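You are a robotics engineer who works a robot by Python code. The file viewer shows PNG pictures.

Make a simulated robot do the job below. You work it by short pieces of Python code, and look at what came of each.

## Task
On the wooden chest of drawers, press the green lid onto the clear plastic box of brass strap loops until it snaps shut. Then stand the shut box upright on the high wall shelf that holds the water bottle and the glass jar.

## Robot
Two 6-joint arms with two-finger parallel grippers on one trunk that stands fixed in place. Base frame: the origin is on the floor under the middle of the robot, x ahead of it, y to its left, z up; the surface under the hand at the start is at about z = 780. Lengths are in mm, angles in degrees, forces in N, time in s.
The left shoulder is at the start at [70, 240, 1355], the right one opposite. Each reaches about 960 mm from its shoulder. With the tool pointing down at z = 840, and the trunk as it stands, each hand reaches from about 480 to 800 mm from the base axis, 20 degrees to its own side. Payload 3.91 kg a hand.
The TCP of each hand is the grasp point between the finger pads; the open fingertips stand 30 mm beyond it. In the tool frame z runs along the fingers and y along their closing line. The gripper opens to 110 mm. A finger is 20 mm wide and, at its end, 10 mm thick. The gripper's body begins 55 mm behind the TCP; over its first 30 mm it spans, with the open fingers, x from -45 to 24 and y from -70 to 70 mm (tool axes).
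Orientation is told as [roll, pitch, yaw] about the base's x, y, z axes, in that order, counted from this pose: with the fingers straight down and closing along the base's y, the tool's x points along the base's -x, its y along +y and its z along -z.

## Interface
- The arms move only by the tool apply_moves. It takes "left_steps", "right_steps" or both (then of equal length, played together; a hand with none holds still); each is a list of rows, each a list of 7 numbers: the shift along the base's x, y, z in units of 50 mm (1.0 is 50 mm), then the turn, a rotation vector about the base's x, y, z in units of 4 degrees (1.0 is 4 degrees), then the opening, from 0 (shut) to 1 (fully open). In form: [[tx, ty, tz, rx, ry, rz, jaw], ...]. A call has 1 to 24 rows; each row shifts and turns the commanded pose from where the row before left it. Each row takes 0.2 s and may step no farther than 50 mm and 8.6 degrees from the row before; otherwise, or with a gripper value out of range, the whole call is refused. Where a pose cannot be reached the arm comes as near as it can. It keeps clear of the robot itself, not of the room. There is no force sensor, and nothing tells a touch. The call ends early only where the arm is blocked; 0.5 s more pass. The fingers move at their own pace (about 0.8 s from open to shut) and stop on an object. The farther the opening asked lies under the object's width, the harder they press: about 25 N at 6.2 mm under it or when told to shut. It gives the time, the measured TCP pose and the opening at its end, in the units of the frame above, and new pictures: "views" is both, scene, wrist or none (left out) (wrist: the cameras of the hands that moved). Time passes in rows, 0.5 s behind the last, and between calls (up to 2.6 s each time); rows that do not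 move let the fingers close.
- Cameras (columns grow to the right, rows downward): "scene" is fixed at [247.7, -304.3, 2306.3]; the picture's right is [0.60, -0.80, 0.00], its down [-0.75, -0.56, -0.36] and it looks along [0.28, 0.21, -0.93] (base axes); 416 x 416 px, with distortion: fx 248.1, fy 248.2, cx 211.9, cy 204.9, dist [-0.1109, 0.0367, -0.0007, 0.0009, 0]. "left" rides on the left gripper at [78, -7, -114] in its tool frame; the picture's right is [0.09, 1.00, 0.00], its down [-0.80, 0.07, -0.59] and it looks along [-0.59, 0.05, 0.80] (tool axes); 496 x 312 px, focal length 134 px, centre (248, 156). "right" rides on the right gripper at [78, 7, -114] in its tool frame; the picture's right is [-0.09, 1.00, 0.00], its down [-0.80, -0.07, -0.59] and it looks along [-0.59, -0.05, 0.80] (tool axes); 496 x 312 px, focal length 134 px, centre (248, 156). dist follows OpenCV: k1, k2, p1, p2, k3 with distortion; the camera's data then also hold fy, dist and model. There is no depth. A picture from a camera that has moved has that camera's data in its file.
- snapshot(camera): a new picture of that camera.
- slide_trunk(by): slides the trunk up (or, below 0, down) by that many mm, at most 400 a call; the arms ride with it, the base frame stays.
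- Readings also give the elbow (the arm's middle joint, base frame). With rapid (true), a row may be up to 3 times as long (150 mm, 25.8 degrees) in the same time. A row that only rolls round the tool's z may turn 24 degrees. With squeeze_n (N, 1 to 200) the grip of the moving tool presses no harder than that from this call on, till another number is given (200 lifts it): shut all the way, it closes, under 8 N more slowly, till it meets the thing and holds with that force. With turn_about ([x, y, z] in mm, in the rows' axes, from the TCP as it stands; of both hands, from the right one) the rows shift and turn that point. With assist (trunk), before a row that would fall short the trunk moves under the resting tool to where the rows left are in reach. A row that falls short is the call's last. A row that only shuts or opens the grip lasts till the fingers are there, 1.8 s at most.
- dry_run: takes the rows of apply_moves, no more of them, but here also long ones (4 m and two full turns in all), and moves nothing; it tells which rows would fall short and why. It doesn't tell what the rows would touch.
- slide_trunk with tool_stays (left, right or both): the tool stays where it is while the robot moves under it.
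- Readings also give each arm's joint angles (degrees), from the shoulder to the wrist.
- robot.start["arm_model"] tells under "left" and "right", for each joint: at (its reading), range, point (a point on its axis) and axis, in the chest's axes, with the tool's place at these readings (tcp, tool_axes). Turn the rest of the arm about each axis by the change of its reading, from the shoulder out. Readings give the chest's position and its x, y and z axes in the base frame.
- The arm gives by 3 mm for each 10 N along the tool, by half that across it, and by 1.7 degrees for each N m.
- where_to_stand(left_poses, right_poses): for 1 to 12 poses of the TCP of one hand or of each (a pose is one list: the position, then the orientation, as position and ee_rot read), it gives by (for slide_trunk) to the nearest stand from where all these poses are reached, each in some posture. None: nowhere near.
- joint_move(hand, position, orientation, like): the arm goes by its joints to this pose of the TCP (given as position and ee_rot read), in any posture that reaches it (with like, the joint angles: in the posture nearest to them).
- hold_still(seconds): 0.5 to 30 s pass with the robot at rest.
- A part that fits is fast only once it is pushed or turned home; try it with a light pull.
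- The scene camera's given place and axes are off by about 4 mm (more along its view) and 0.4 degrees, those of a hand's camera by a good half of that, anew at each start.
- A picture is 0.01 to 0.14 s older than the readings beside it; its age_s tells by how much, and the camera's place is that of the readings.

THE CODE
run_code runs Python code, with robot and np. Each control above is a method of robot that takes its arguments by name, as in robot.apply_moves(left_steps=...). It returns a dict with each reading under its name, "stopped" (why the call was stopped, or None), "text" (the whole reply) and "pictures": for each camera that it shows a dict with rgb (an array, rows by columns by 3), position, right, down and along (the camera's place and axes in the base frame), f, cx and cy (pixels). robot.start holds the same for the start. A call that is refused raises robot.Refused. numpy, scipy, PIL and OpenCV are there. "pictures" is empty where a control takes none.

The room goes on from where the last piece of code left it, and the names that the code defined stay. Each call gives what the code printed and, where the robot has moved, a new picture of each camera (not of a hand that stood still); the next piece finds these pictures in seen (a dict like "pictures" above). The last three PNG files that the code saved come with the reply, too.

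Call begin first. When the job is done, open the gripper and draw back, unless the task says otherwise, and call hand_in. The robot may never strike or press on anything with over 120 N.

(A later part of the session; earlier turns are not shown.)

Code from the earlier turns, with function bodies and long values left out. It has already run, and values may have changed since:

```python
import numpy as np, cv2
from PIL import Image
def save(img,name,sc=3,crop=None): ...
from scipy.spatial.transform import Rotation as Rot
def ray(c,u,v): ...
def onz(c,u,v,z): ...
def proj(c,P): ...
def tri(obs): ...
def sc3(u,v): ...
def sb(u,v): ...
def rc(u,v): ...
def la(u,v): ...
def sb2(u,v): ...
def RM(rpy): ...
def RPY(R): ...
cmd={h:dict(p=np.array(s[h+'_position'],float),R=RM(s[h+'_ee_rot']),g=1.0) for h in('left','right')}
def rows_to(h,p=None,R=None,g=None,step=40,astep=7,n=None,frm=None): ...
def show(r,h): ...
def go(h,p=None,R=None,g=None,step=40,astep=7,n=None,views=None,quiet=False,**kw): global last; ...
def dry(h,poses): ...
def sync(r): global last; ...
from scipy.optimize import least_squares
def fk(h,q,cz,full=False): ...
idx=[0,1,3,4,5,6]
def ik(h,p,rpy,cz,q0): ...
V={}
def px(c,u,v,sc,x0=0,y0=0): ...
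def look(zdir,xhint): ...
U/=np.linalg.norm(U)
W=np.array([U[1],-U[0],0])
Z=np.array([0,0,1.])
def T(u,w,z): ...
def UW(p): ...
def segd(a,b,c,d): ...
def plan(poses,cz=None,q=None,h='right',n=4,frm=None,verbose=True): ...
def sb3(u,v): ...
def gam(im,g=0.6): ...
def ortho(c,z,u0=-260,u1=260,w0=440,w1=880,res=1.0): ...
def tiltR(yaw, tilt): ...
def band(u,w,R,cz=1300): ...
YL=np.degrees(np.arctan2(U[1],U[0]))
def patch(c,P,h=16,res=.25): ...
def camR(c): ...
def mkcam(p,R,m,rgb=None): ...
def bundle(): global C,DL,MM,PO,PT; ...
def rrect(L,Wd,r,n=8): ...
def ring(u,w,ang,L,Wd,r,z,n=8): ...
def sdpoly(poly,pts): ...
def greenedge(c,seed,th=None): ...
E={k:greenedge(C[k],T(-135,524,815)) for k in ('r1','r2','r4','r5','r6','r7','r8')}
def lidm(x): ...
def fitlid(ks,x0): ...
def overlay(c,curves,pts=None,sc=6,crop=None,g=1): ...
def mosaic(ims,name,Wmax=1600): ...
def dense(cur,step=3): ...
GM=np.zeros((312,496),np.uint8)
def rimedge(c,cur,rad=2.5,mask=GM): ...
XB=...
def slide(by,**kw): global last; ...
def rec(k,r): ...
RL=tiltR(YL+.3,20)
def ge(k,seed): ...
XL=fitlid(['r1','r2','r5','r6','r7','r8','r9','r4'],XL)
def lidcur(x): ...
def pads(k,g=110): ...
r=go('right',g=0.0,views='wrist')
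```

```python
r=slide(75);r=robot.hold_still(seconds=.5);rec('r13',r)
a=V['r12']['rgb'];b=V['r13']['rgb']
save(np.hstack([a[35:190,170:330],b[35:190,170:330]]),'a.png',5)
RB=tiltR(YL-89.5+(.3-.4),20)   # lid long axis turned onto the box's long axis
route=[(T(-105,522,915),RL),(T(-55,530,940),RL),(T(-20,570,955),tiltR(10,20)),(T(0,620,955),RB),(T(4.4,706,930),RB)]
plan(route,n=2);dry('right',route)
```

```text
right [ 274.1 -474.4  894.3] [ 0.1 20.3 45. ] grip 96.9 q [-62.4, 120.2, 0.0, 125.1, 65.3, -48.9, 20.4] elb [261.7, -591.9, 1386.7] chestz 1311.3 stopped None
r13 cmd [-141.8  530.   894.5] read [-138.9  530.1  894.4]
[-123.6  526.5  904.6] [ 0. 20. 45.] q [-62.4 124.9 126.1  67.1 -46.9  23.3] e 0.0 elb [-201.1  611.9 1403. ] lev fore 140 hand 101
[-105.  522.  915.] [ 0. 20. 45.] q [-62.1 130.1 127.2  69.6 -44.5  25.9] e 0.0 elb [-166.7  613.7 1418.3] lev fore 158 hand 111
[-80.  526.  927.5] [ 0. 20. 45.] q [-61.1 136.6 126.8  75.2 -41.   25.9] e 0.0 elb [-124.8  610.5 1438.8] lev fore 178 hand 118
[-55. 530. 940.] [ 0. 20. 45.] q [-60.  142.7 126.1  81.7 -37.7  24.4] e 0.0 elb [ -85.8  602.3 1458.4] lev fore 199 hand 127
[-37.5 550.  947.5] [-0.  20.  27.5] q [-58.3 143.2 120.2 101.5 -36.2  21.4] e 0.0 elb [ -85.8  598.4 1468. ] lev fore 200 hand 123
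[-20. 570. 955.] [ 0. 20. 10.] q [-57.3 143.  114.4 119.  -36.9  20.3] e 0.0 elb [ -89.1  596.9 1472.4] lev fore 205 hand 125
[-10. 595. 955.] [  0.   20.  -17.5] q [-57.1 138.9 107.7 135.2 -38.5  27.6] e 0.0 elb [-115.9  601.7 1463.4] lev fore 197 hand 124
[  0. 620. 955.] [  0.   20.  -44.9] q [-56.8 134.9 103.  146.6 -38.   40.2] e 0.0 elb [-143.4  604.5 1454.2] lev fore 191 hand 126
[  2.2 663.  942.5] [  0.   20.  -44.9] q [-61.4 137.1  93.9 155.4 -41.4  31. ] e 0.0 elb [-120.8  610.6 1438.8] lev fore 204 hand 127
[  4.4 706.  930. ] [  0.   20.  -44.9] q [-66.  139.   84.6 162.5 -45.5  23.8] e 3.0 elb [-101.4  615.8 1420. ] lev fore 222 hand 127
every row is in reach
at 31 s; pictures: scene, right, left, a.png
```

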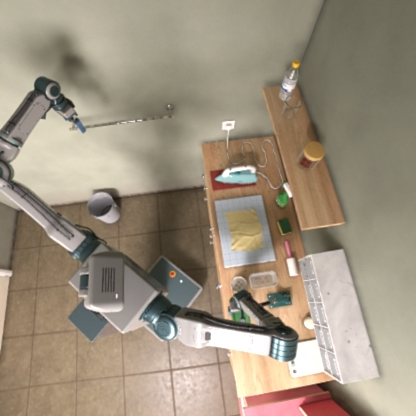

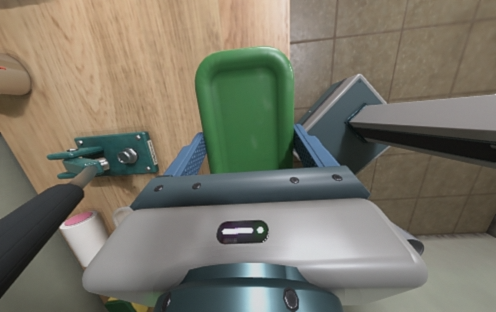

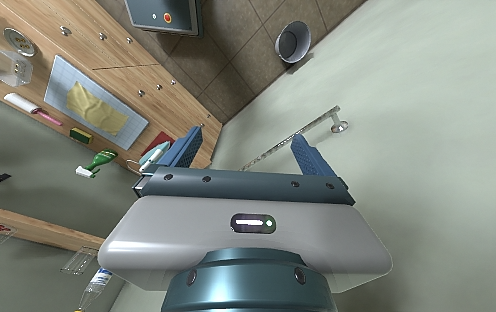

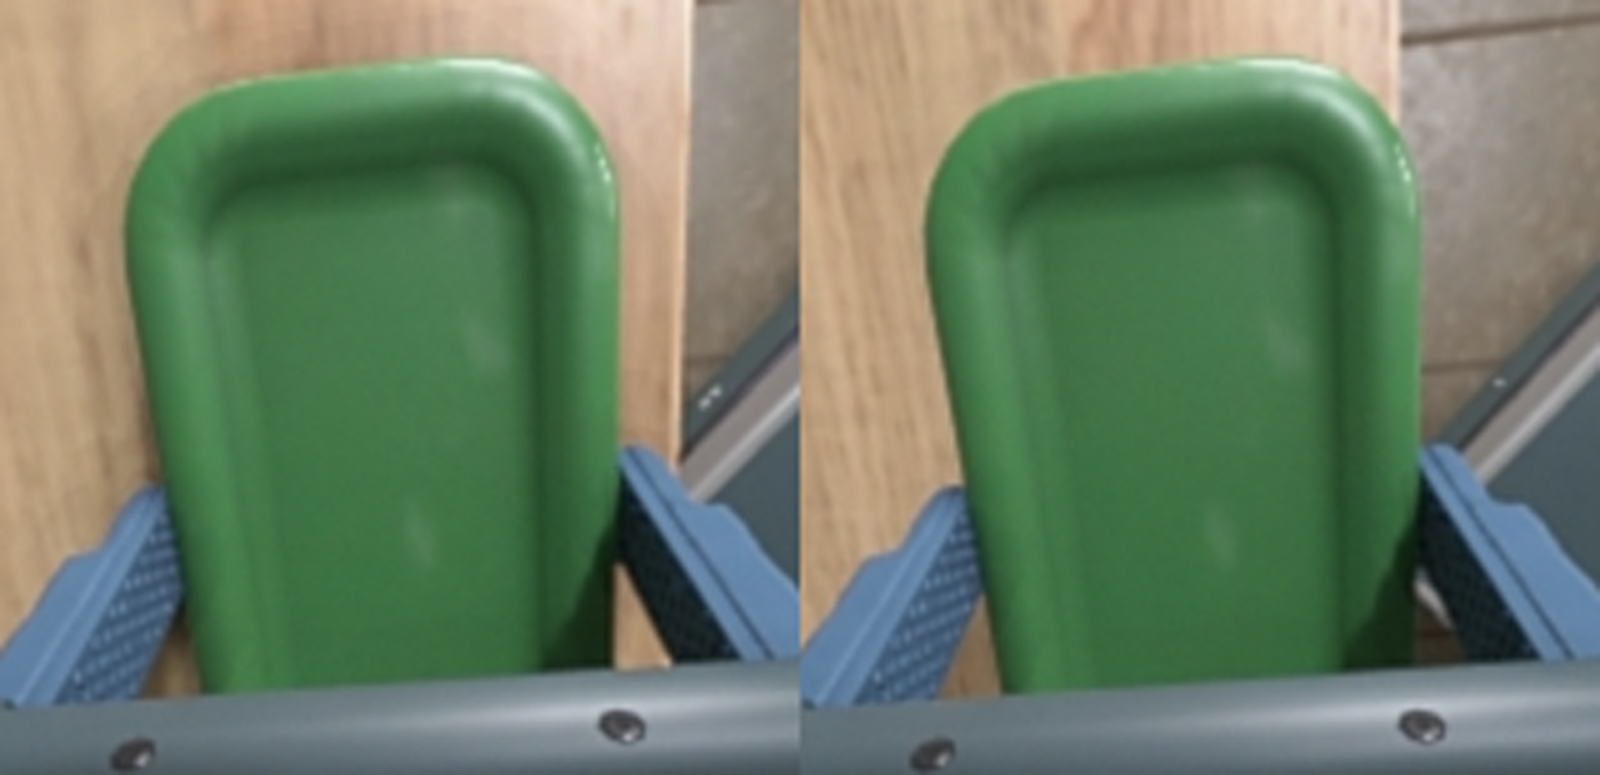

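```python
for cz in (1230,1180,1130,1080):
    for yaw,w,q0 in ((-44.9,706,[-50,135,0,90,155,-50,25]),(135.1,694,[-50,135,0,120,90,-40,-90])):
        print(cz,yaw,*[f"{a[idx]} e{e:.1f}" for a,e in [ik('right',T(4.4,w,z),tiltR(yaw,20),cz,q0) for z in(920,845)]])
```

```text
1230 -44.9 [-55.4 135.9  88.6 154.6 -51.9  30.6] e0.0 [-66.  138.8  84.9 162.3 -44.9  23.9] e5.9
1230 135.1 [-46.7 131.5 115.5  64.3 -34.7 -66.2] e0.0 [-60.7 137.7 110.3  48.8 -27.5 -46.2] e0.0
1180 -44.9 [-47.9 134.2  90.7 150.5 -57.2  34.6] e0.0 [-59.2 137.   87.2 157.3 -49.5  28.2] e0.0
1180 135.1 [-37.3 128.2 117.7  72.8 -40.6 -76.7] e0.0 [-51.4 133.5 114.   59.4 -32.  -60.1] e0.0
1130 -44.9 [-40.9 133.2  91.8 148.2 -62.9  37.4] e0.0 [-51.5 135.   89.8 152.3 -54.4  32.7] e0.0
1130 135.1 [-28.5 126.2 118.9  80.4 -46.6 -84.9] e0.0 [-42.  129.7 116.7  68.7 -37.6 -71.8] e0.0
1080 -44.9 [-34.8 133.1  92.  147.5 -68.7  39.2] e0.0 [-44.3 133.6  91.4 149.2 -60.   36.1] e0.0
1080 135.1 [-20.7 126.  119.   87.5 -51.8 -91.5] e0.0 [-32.8 127.  118.4  76.7 -43.7 -81. ] e0.0
at 31 s; pictures: none, as the robot has not moved
```

```python
for p,R in route[:3]: r=go('right',p,R,step=20,astep=5)
r=slide(-170,tool_stays='right');print(r['text'])
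print(cmd['right']['p'])
route2=[(T(0,620,955),RB),(T(4.4,660,930),RB)]
plan(route2,n=2)
```

```text
right [ 293.7 -441.5  916.2] [ 0.2 20.2 45. ] grip 96.9 q [-61.7, 130.4, 0.0, 127.7, 69.9, -44.5, 26.2] elb [313.7, -552.2, 1421.8] chestz 1310.4 stopped None
right [ 335.5 -413.6  941.3] [ 0.1 19.8 44.9] grip 96.9 q [-59.3, 142.8, 0.0, 126.4, 82.2, -37.6, 24.2] elb [360.7, -487.3, 1461.8] chestz 1310.4 stopped None
right [ 387.3 -416.4  956.8] [ 0.1 20.1 10.1] grip 96.9 q [-56.8, 143.1, 0.0, 115.1, 119.1, -36.8, 20.6] elb [354.2, -486.7, 1476.1] chestz 1310.4 stopped None
right [ 387.6 -416.4  957. ] [ 0.1 20.1 10.1] grip 96.9 q [-28.1, 136.4, 0.0, 121.4, 124.7, -61.5, 16.6] elb [228.4, -524.1, 1394.9] chestz 1142.1 stopped None
clock: 38.7
left_position: [439.4, 619.2, 1286.7]
left_ee_rot: [0.0, 0.1, 0.0]
left_grip_width: 110.2
left_joint angles: [0.0, 131.6, 0.0, 77.5, 130.9, -98.3, -9.4]
left_elbow: [90.3, 545.3, 1414.2]
right_position: [387.6, -416.4, 957.0]
right_ee_rot: [0.1, 20.1, 10.1]
right_grip_width: 96.9
right_joint angles: [-28.1, 136.4, 0.0, 121.4, 124.7, -61.5, 16.6]
right_elbow: [228.4, -524.1, 1394.9]
trunk travel left (down, up): [-637.0, 303.0]
chest position: [2.3, 1.2, 1142.1]
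chest axes: [[1.0, 0.0, -0.0022], [0.0, 1.0, -0.0006], [0.0022, 0.0006, 1.0]]
[ 386.5 -419.4  955. ]
[-10. 595. 955.] [  0.   20.  -17.5] q [-29.1 131.8 114.1 132.  -63.   33.4] e 0.0 elb [-227.   543.1 1371.9] lev fore 196 hand 124
[  0. 620. 955.] [  0.   20.  -44.9] q [-28.5 127.2 109.3 136.7 -61.8  53.2] e 0.0 elb [-251.9  547.7 1351.4] lev fore 188 hand 126
[  2.2 640.  942.5] [  0.   20.  -44.9] q [-32.5 129.  105.3 139.5 -60.6  49.1] e 0.0 elb [-232.5  555.8 1350. ] lev fore 187 hand 127
[  4.4 660.  930. ] [  0.   20.  -44.9] q [-36.4 130.8 101.2 142.6 -59.7  44.9] e 0.0 elb [-212.8  563.9 1346.6] lev fore 188 hand 129
at 39 s; pictures: scene, right, left
```

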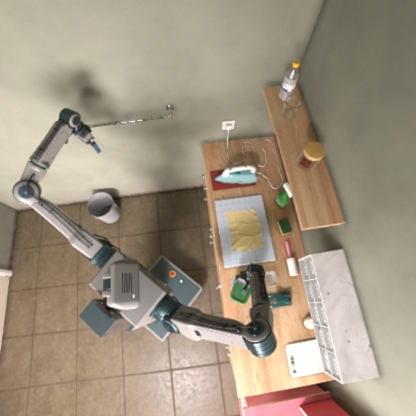

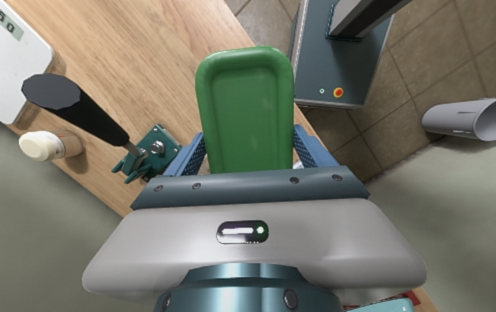

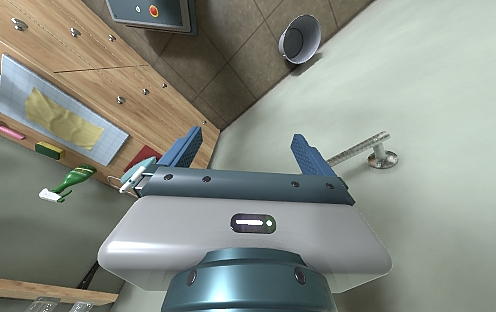

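```python
def ge2(k,seed):
    p=ge(k,seed);return p[p[:,1]<122]
E['r12']=ge2('r12',T(-160,530,810))
def f(x):
    y=XL.copy();y[:3]=x;A,B=lidm(y);return sdpoly(proj(C['r12'],A),E['r12'])
rr=least_squares(f,XL[:3],loss='cauchy',f_scale=.4);print(rr.x,XL[:3],np.median(abs(rr.fun)))
p12,R12=PO['r12']
a=np.radians(rr.x[2]);ex=np.cos(a)*U+np.sin(a)*W;RLw=np.stack([ex,np.cross(Z,ex),Z],1)
lid_t=R12.T@(T(rr.x[0],rr.x[1],780)-p12);lid_R=R12.T@RLw   # centre of plug bottom in the tool frame
print(lid_t,Rot.from_matrix(lid_R).as_euler('xyz',degrees=True))
a=np.radians(XB[2]);ex=np.cos(a)*U+np.sin(a)*W;RBw=np.stack([ex,np.cross(Z,ex),Z],1)
RB=RBw@lid_R.T;print(RPY(RB))
def tcp_for(zb,du=0,dw=0): return T(XB[0]+du,XB[1]+dw,zb)-RB@lid_t
print(UW(tcp_for(870)))
DL=np.array([.3,1.8,.7])
r=go('right',T(0,620,955),RB,step=20,astep=5)
r=go('right',tcp_for(890)-DL,RB,step=20,views='wrist');rec('r14',r)
r=go('right',tcp_for(860)-DL,RB,step=10,views='wrist');rec('r15',r)
save(V['r15']['rgb'],'a.png',3)
```

```text
[-148.6  529.9   -0.3] [-147.7  530.5   -0.4] 0.15367780784321194
[-6.7  0.3 39.6] [179.9  20.1 179.9]
[  0.1  20.1 -44.8]
[  4.1 707.2 909.5]
right [ 436.5 -438.9  954.6] [  0.4  20.2 -44.9] grip 96.9 q [-28.0, 127.3, 0.0, 109.6, 137.2, -61.6, 53.1] elb [205.8, -568.7, 1352.8] chestz 1142.3 stopped None
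right [ 502.5 -497.7  929.7] [  0.2  19.9 -45. ] grip 96.9 q [-40.8, 133.1, 0.0, 91.9, 148.3, -62.5, 37.3] elb [269.0, -539.0, 1344.7] chestz 1142.3 stopped None
r14 cmd [  4.1 707.2 929.5] read [  7.4 707.2 929.7]
right [ 499.5 -498.1  900.4] [  0.2  19.9 -45. ] grip 96.9 q [-44.5, 133.3, 0.0, 91.7, 149.0, -59.1, 36.0] elb [282.7, -539.1, 1329.5] chestz 1142.3 stopped None
r15 cmd [  4.1 707.2 899.5] read [  5.  705.4 900.4]
at 44 s; pictures: scene, right, a.png
```

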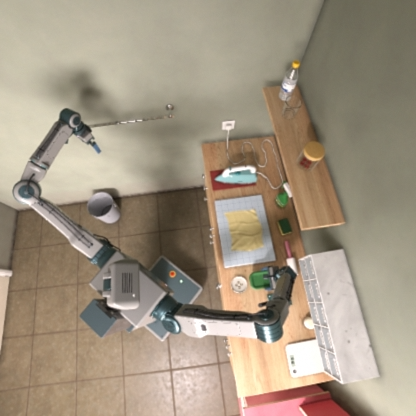

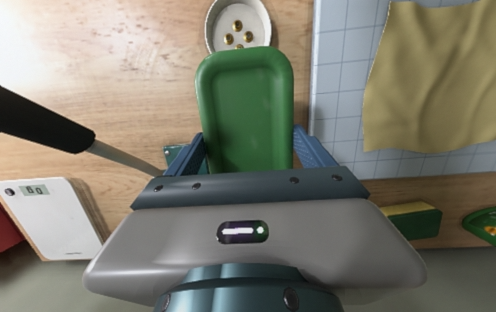

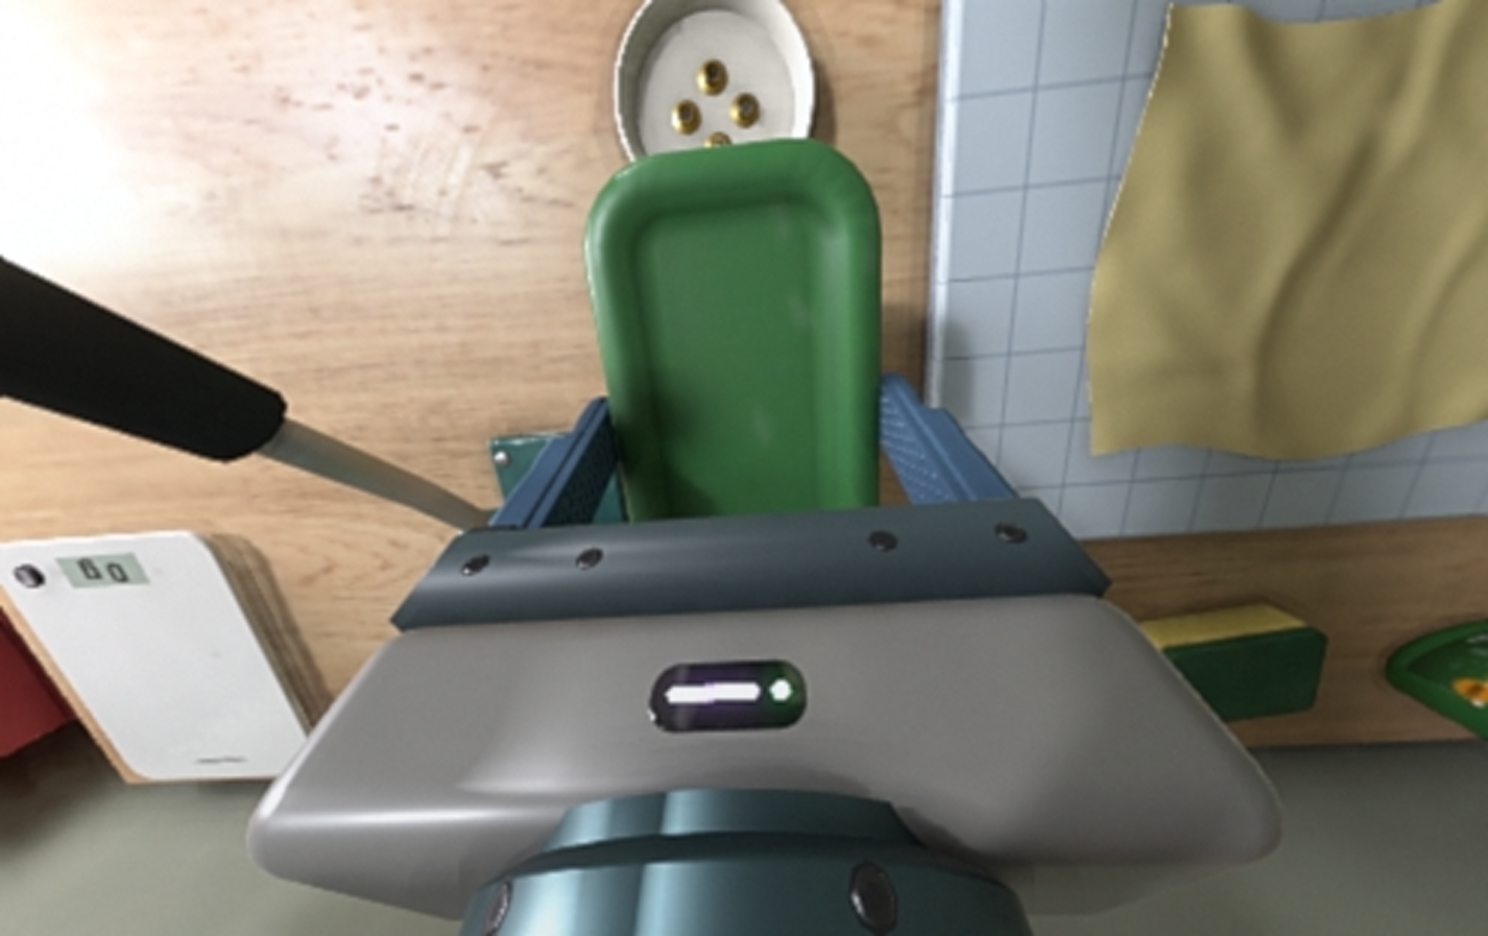

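```python
def checkfeat(ks,fs=('eye','knot','scr1','scr2','grid1','grid2'),h=20,res=.2):
    rows=[]
    for k in ks:
        row=[]
        for f_ in fs:
            im=patch(C[k],UW(PT[f_]),h,res).copy();n=im.shape[0];c=int(round(h/res))
            im=cv2.resize(im,(200,200)) if n!=200 or im.shape[1]!=200 else im
            for d in (-1,1):
                cv2.line(im,(100+d*25,100),(100+d*40,100),(255,0,0),1);cv2.line(im,(100,100+d*25),(100,100+d*40),(255,0,0),1)
            im[100,100]=(255,0,0);row.append(im)
        rows.append(np.hstack(row))
    Image.fromarray(np.vstack(rows)).save('a.png')
checkfeat(['r3','r8','r9','r12','r14','r15'])
```

```text
at 44 s; pictures: a.png
```

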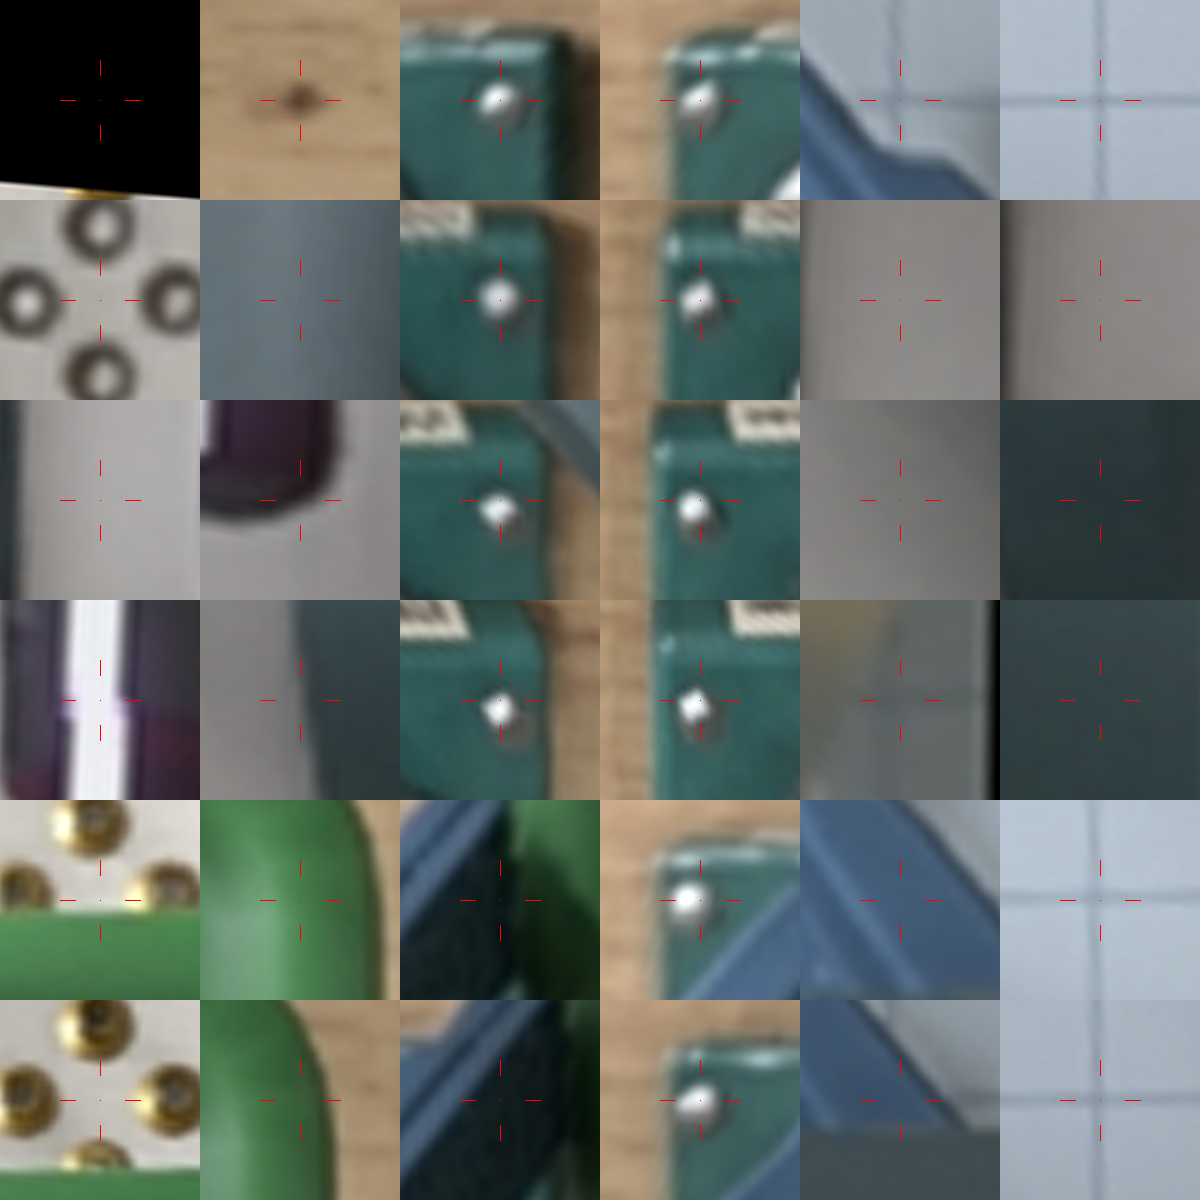

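```python
DL=DL+T(1.0,-0.5,0.3)
def lidshift(k,ref='r13'):
    e=ge2(k,PO[k][0]+PO[k][1]@lid_t);e0=ge2(ref,PO[ref][0]+PO[ref][1]@lid_t)
    top=lambda e:e[(e[:,0]>228)&(e[:,0]<262)&(e[:,1]<70),1].mean()
    lf=lambda e:e[(e[:,1]>85)&(e[:,1]<115)&(e[:,0]<240),0].mean()
    rt=lambda e:e[(e[:,1]>85)&(e[:,1]<115)&(e[:,0]>260),0].mean()
    print('   lid shift px top %.2f left %.2f right %.2f'%(top(e)-top(e0),lf(e)-lf(e0),rt(e)-rt(e0)))
for i,zb in enumerate((844,837,831)):
    r=go('right',tcp_for(zb)-DL,RB,step=3,views='wrist');k='d%d'%i;rec(k,r);lidshift(k)
checkfeat(['d0','d1','d2'])
save(V['d2']['rgb'],'b.png',3)
```

```text
right [ 500.2 -499.1  883.4] [  0.1  19.8 -45. ] grip 96.9 q [-47.0, 133.7, 0.0, 91.1, 150.0, -57.3, 34.9] elb [290.8, -537.1, 1319.4] chestz 1142.3 stopped None
d0 cmd [  4.1 707.2 883.5] read [  4.8 706.6 883.4]
   lid shift px top -0.72 left -0.65 right -1.20
right [ 499.6 -500.1  876. ] [  0.1  19.9 -44.9] grip 96.9 q [-48.0, 133.8, 0.0, 90.8, 150.4, -56.5, 34.4] elb [294.3, -536.4, 1317.4] chestz 1142.3 stopped None
d1 cmd [  4.1 707.2 876.5] read [  3.6 706.9 876. ]
   lid shift px top -0.77 left -0.68 right -1.21
right [ 500.6 -500.8  871. ] [  0.1  20.  -45. ] grip 96.9 q [-48.8, 134.0, 0.0, 90.5, 150.8, -56.1, 33.9] elb [294.7, -532.2, 1316.2] chestz 1142.0 stopped None
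d2 cmd [  4.1 707.2 870.5] read [  3.9 708.1 871. ]
   lid shift px top -0.92 left -0.63 right -1.18
at 48 s; pictures: scene, right, a.png, b.png
```

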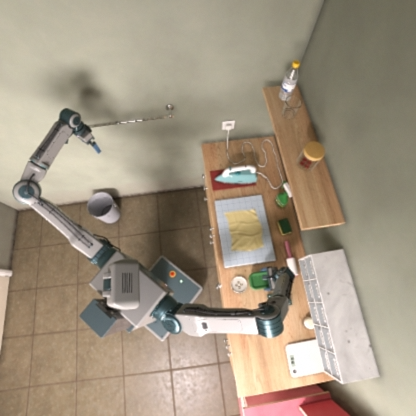

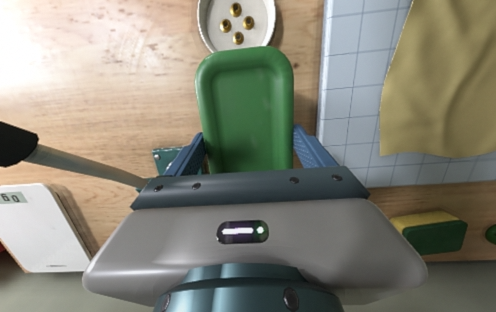

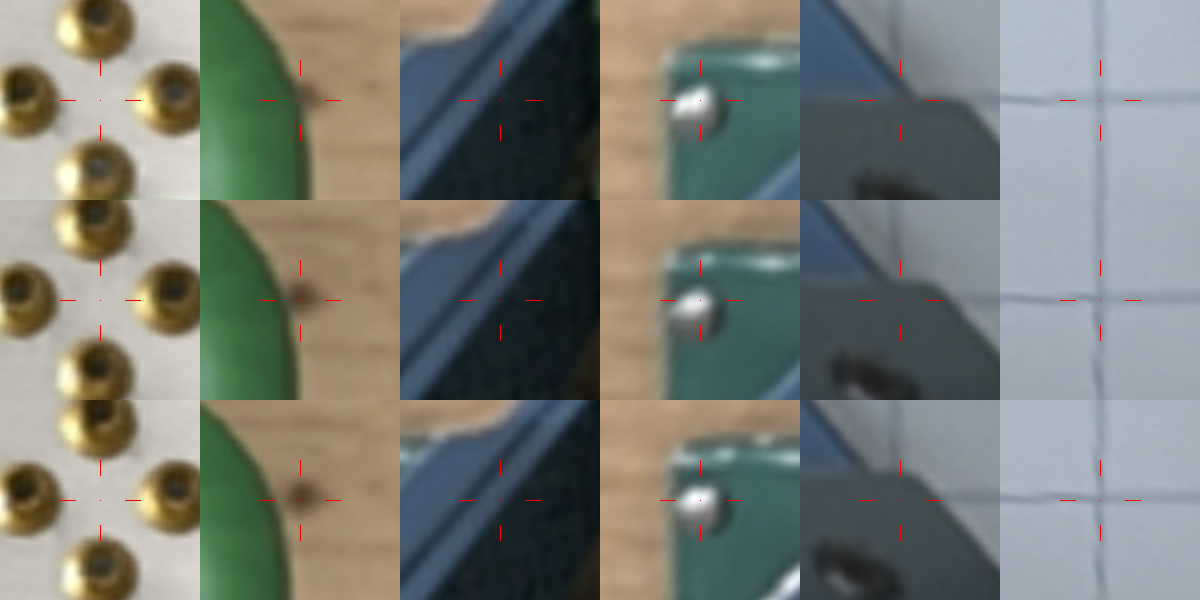

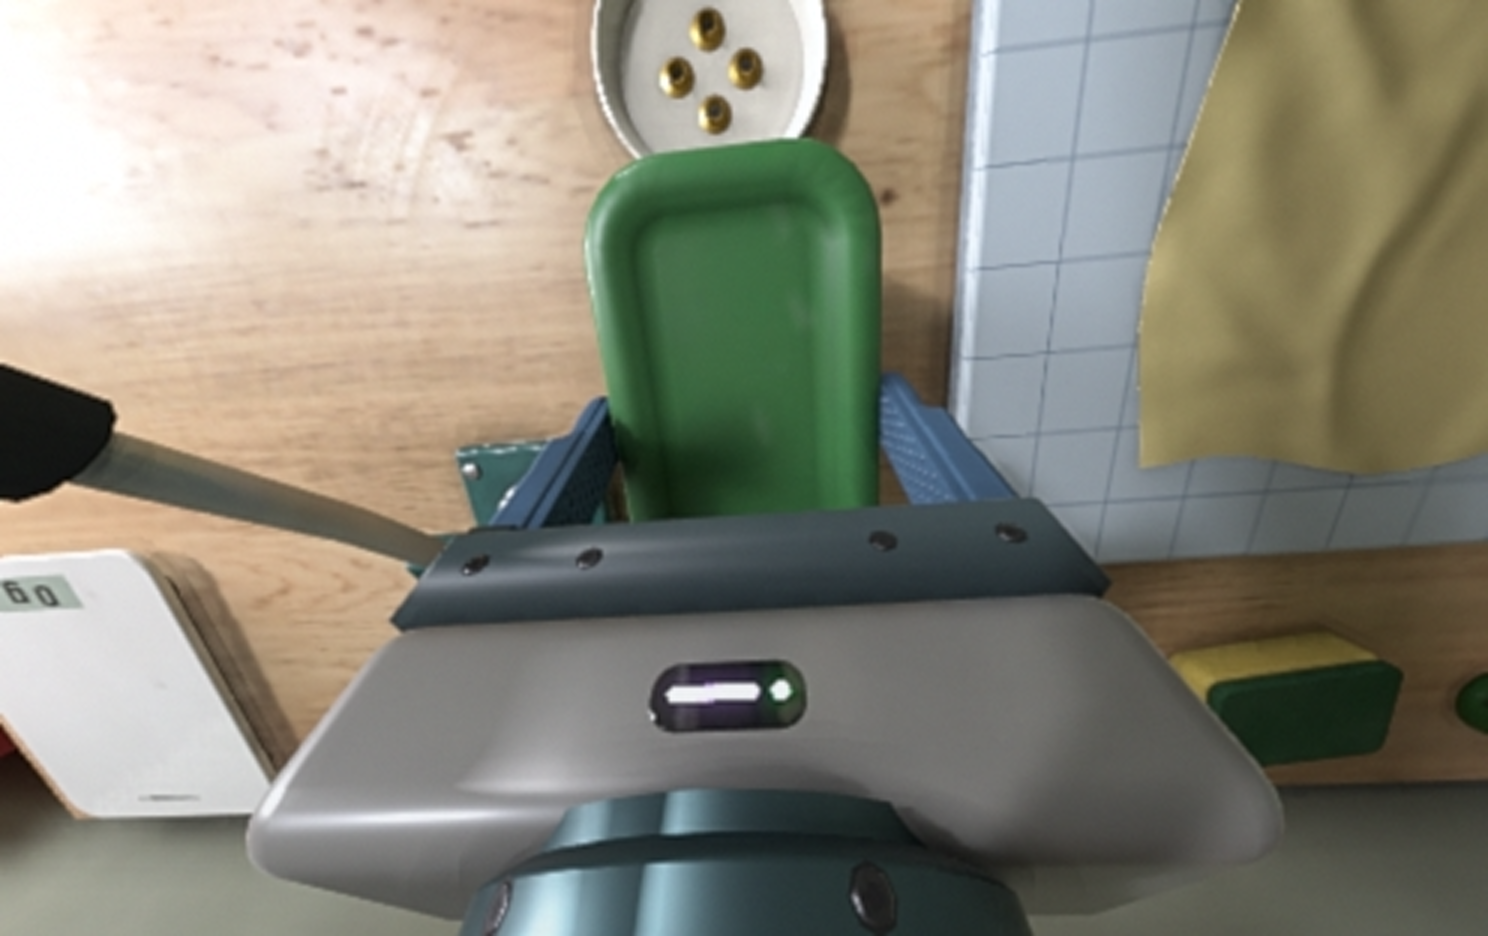

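```python
for i,zb in enumerate((827,823,819,815)):
    r=go('right',tcp_for(zb)-DL,RB,step=2,views='wrist');k='d%d'%(i+3);rec(k,r);lidshift(k,'d1')
save(V[k]['rgb'],'b.png',3)
```

```text
right [ 500.4 -500.4  869.1] [  0.2  20.6 -45. ] grip 96.9 q [-49.5, 134.2, 0.0, 89.8, 151.8, -56.5, 33.1] elb [302.3, -533.9, 1310.9] chestz 1143.5 stopped None
d3 cmd [  4.1 707.2 866.5] read [  4.  707.7 869.1]
   lid shift px top -0.09 left 0.12 right 0.05
right [ 500.8 -501.   865.9] [  0.6  20.6 -44.7] grip 96.9 q [-50.0, 134.1, 0.0, 89.7, 152.3, -56.0, 32.5] elb [301.6, -531.1, 1310.1] chestz 1143.4 stopped None
d4 cmd [  4.1 707.2 862.5] read [  3.9 708.4 865.9]
   lid shift px top -1.86 left -0.68 right 0.62
right [ 501.  -501.2  866.2] [  0.9  20.5 -44.7] grip 96.9 q [-50.3, 134.2, 0.0, 89.5, 152.5, -55.7, 32.1] elb [303.6, -534.3, 1309.7] chestz 1142.7 stopped None
d5 cmd [  4.1 707.2 858.5] read [  3.9 708.7 866.2]
   lid shift px top -2.32 left -0.87 right 0.78
right [ 501.1 -500.8  866. ] [  0.9  20.1 -44.7] grip 96.9 q [-50.5, 134.4, 0.0, 89.3, 152.6, -55.5, 32.0] elb [300.0, -532.4, 1309.7] chestz 1142.0 stopped None
d6 cmd [  4.1 707.2 854.5] read [  4.2 708.4 866. ]
   lid shift px top -2.68 left -1.12 right 0.84
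at 51 s; pictures: scene, right, b.png
```

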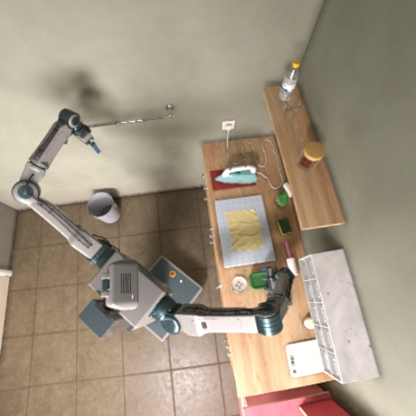

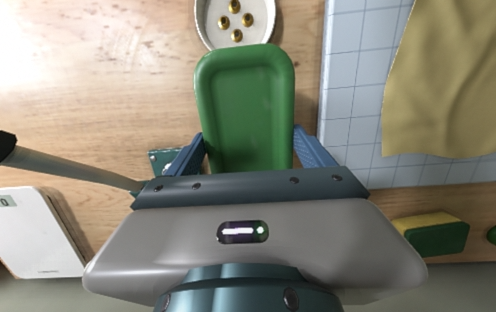

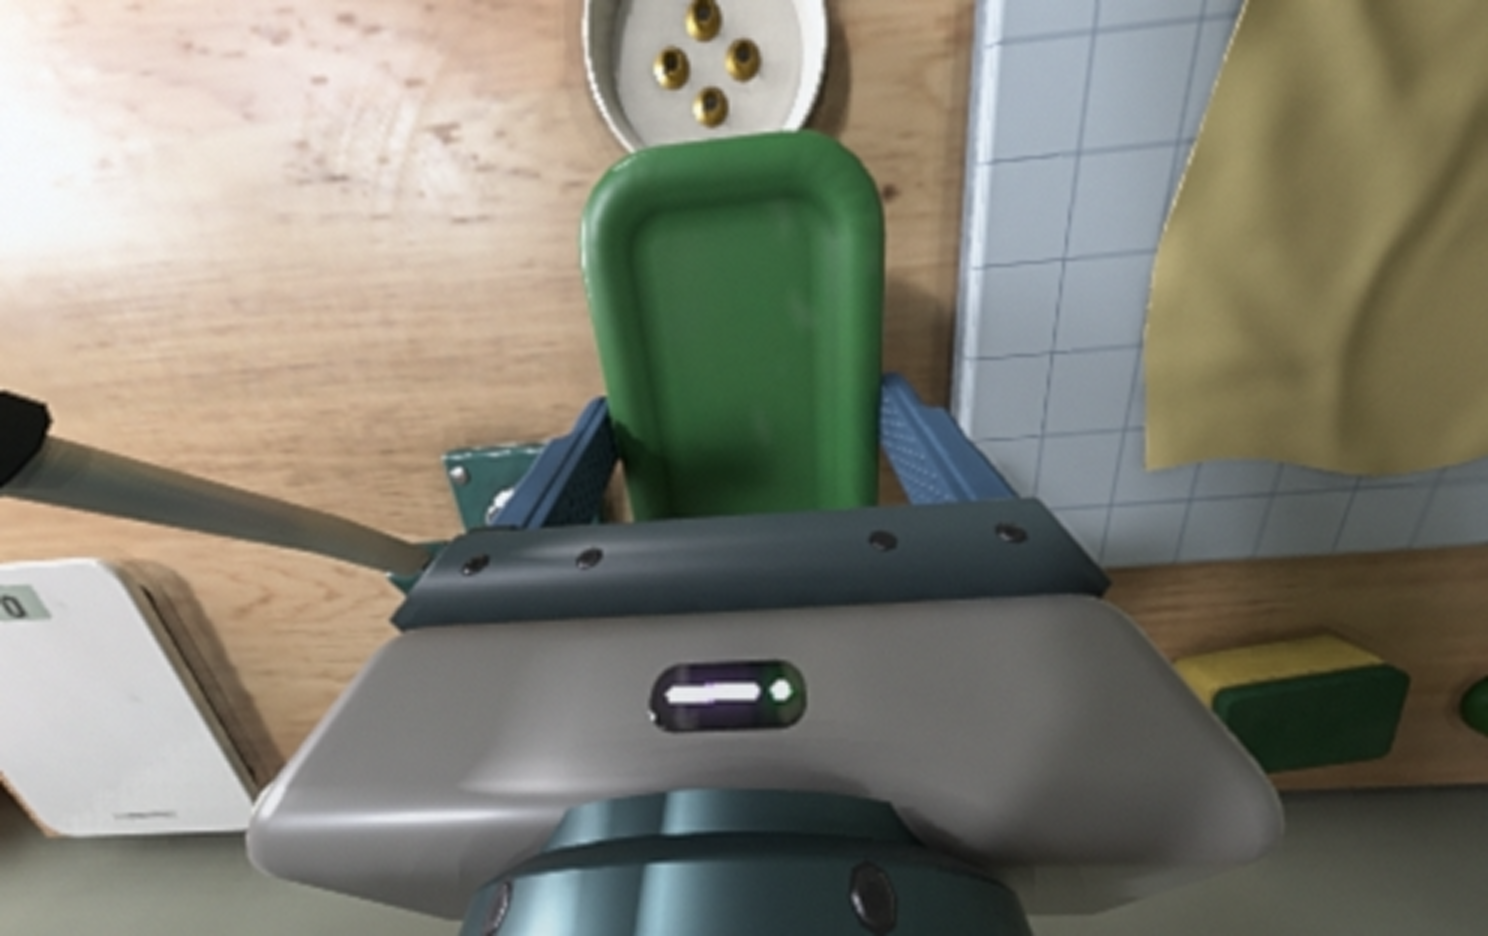

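```python
r=go('right',tcp_for(826.5)-DL,RB,step=4,views='wrist');rec('d7',r);lidshift('d7','d1')
r=go('right',g=1.0,views='wrist');rec('d8',r);lidshift('d8','d1')
r=go('right',tcp_for(880)-DL,RB,step=15,views='wrist');rec('e0',r)
r=go('right',T(5,665,925),[0,0,-45],step=15,views='wrist');rec('e1',r)
save(V['e0']['rgb'],'a.png',3);save(V['e1']['rgb'],'b.png',3)
```

```text
right [ 499.7 -499.9  864.6] [  0.2  19.9 -44.9] grip 96.9 q [-49.6, 134.1, 0.0, 90.4, 151.1, -55.4, 33.6] elb [300.4, -536.1, 1312.9] chestz 1141.1 stopped None
d7 cmd [  4.1 707.2 866. ] read [  3.9 706.8 864.6]
   lid shift px top -0.90 left -0.45 right 0.52
right [ 500.5 -501.   866.2] [  0.2  20.  -44.8] grip 110.2 q [-49.5, 134.1, 0.0, 90.3, 151.1, -55.6, 33.6] elb [300.4, -536.1, 1312.9] chestz 1141.2 stopped None
d8 cmd [  4.1 707.2 866. ] read [  3.7 708.2 866.2]
   lid shift px top 2.90 left 0.78 right -2.03
right [ 498.6 -499.   920.3] [  0.2  19.9 -44.9] grip 110.2 q [-41.6, 132.7, 0.0, 92.3, 147.8, -61.6, 37.4] elb [266.4, -538.9, 1336.8] chestz 1141.2 stopped None
e0 cmd [  4.1 707.2 919.5] read [  3.7 705.4 920.3]
right [ 470.9 -465.8  925.9] [  0.   -0.2 -45.2] grip 110.2 q [-29.9, 128.2, 0.0, 113.2, 113.2, -47.7, 69.9] elb [210.9, -562.1, 1352.3] chestz 1141.2 stopped None
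e1 cmd [  7.5 663.4 926. ] read [  7.4 662.3 925.9]
at 55 s; pictures: scene, right, left, a.png, b.png
```

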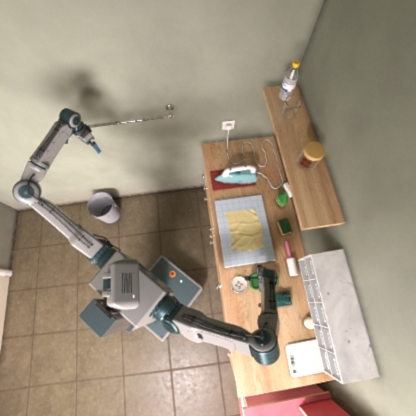

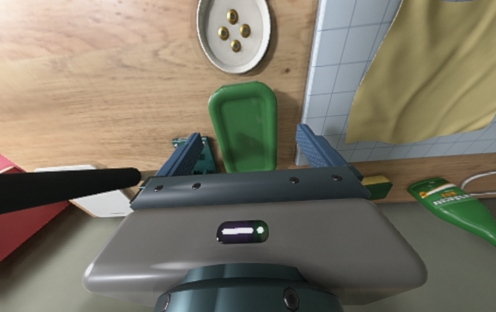

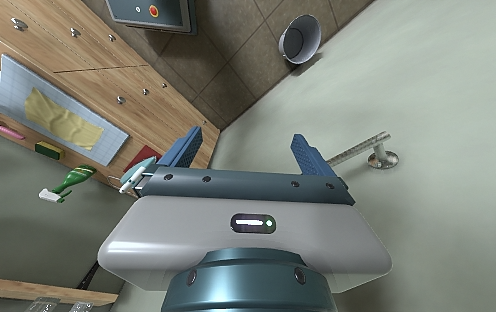

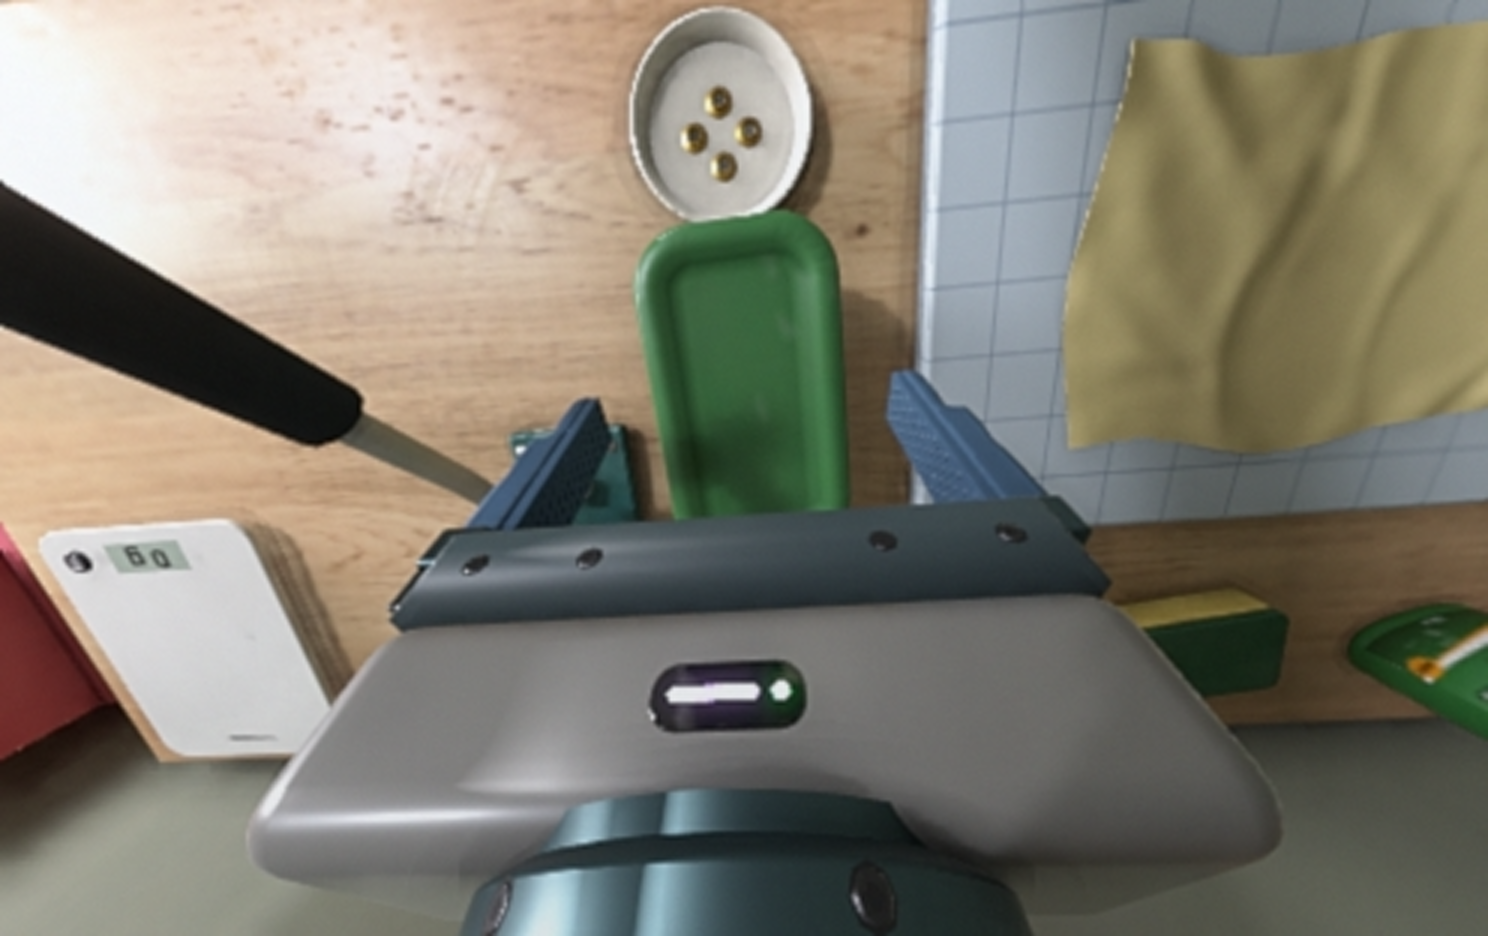

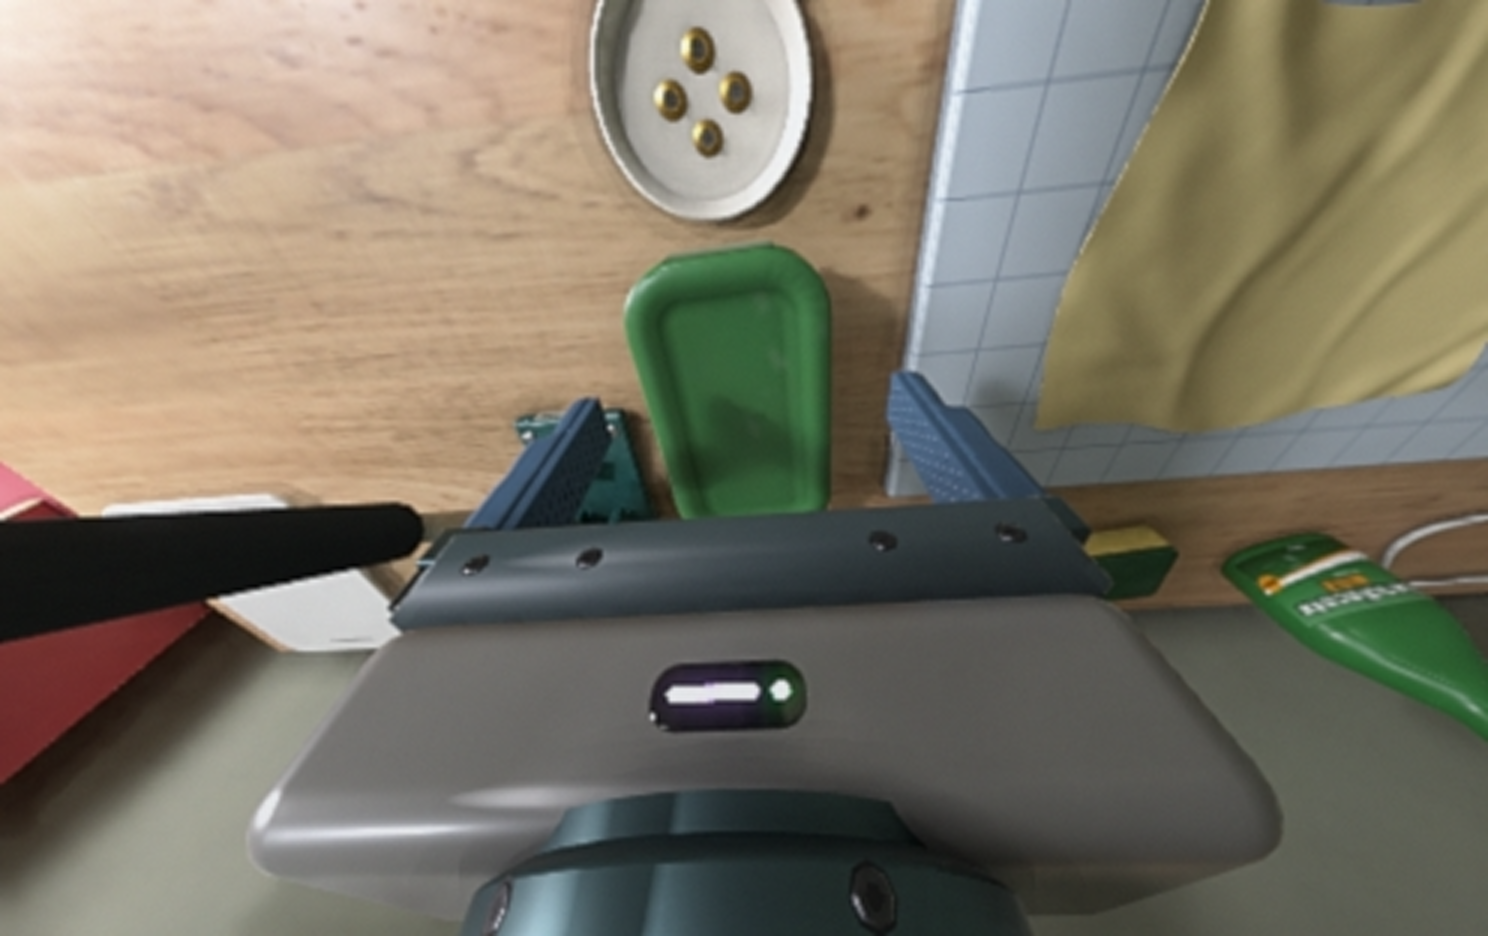

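```python
route=[(T(60,700,915),RM([0,0,-90])),(T(95,735,880),RM([0,0,-125]))]
plan(route,n=2)
r=go('right',*route[0],step=20,views='wrist');rec('e2',r)
mosaic([cv2.resize(gam(V[k]['rgb'][y0:y1,x0:x1],.75),None,fx=7,fy=7,interpolation=cv2.INTER_CUBIC) for k,(x0,y0,x1,y1) in (('e1',(195,65,295,180)),('d8',(185,35,305,150)))],'a.png')
save(V['e2']['rgb'],'b.png',3)
```

```text
[ 32.5 682.5 920. ] [  0.    0.  -67.5] q [-36.1 135.7 107.8 123.3 -42.6  85.9] e 0.0 elb [-185.9  556.4 1367.7] lev fore 195 hand 156
[ 60. 700. 915.] [  0.   0. -90.] q [-40.9 142.  102.7 133.1 -39.7 102.3] e 0.0 elb [-135.5  559.  1373.1] lev fore 218 hand 183
[ 77.5 717.5 897.5] [   0.     0.  -107.5] q [-46.  145.5  97.8 139.9 -37.8 114.8] e 0.0 elb [ -99.8  565.9 1362.4] lev fore 227 hand 200
[ 95. 735. 880.] [   0.    0. -125.] q [-50.1 147.   93.3 145.5 -36.6 127.3] e 8.0 elb [ -79.2  573.3 1347.5] lev fore 229 hand 210
right [ 534.5 -453.   915.5] [ -0.2   0.  -89.9] grip 110.2 q [-40.5, 142.0, 0.0, 103.3, 132.9, -39.7, 102.7] elb [291.8, -493.2, 1374.2] chestz 1141.2 stopped None
e2 cmd [ 62.5 698.4 916. ] read [ 61.6 697.9 915.5]
at 58 s; pictures: scene, right, a.png, b.png
```

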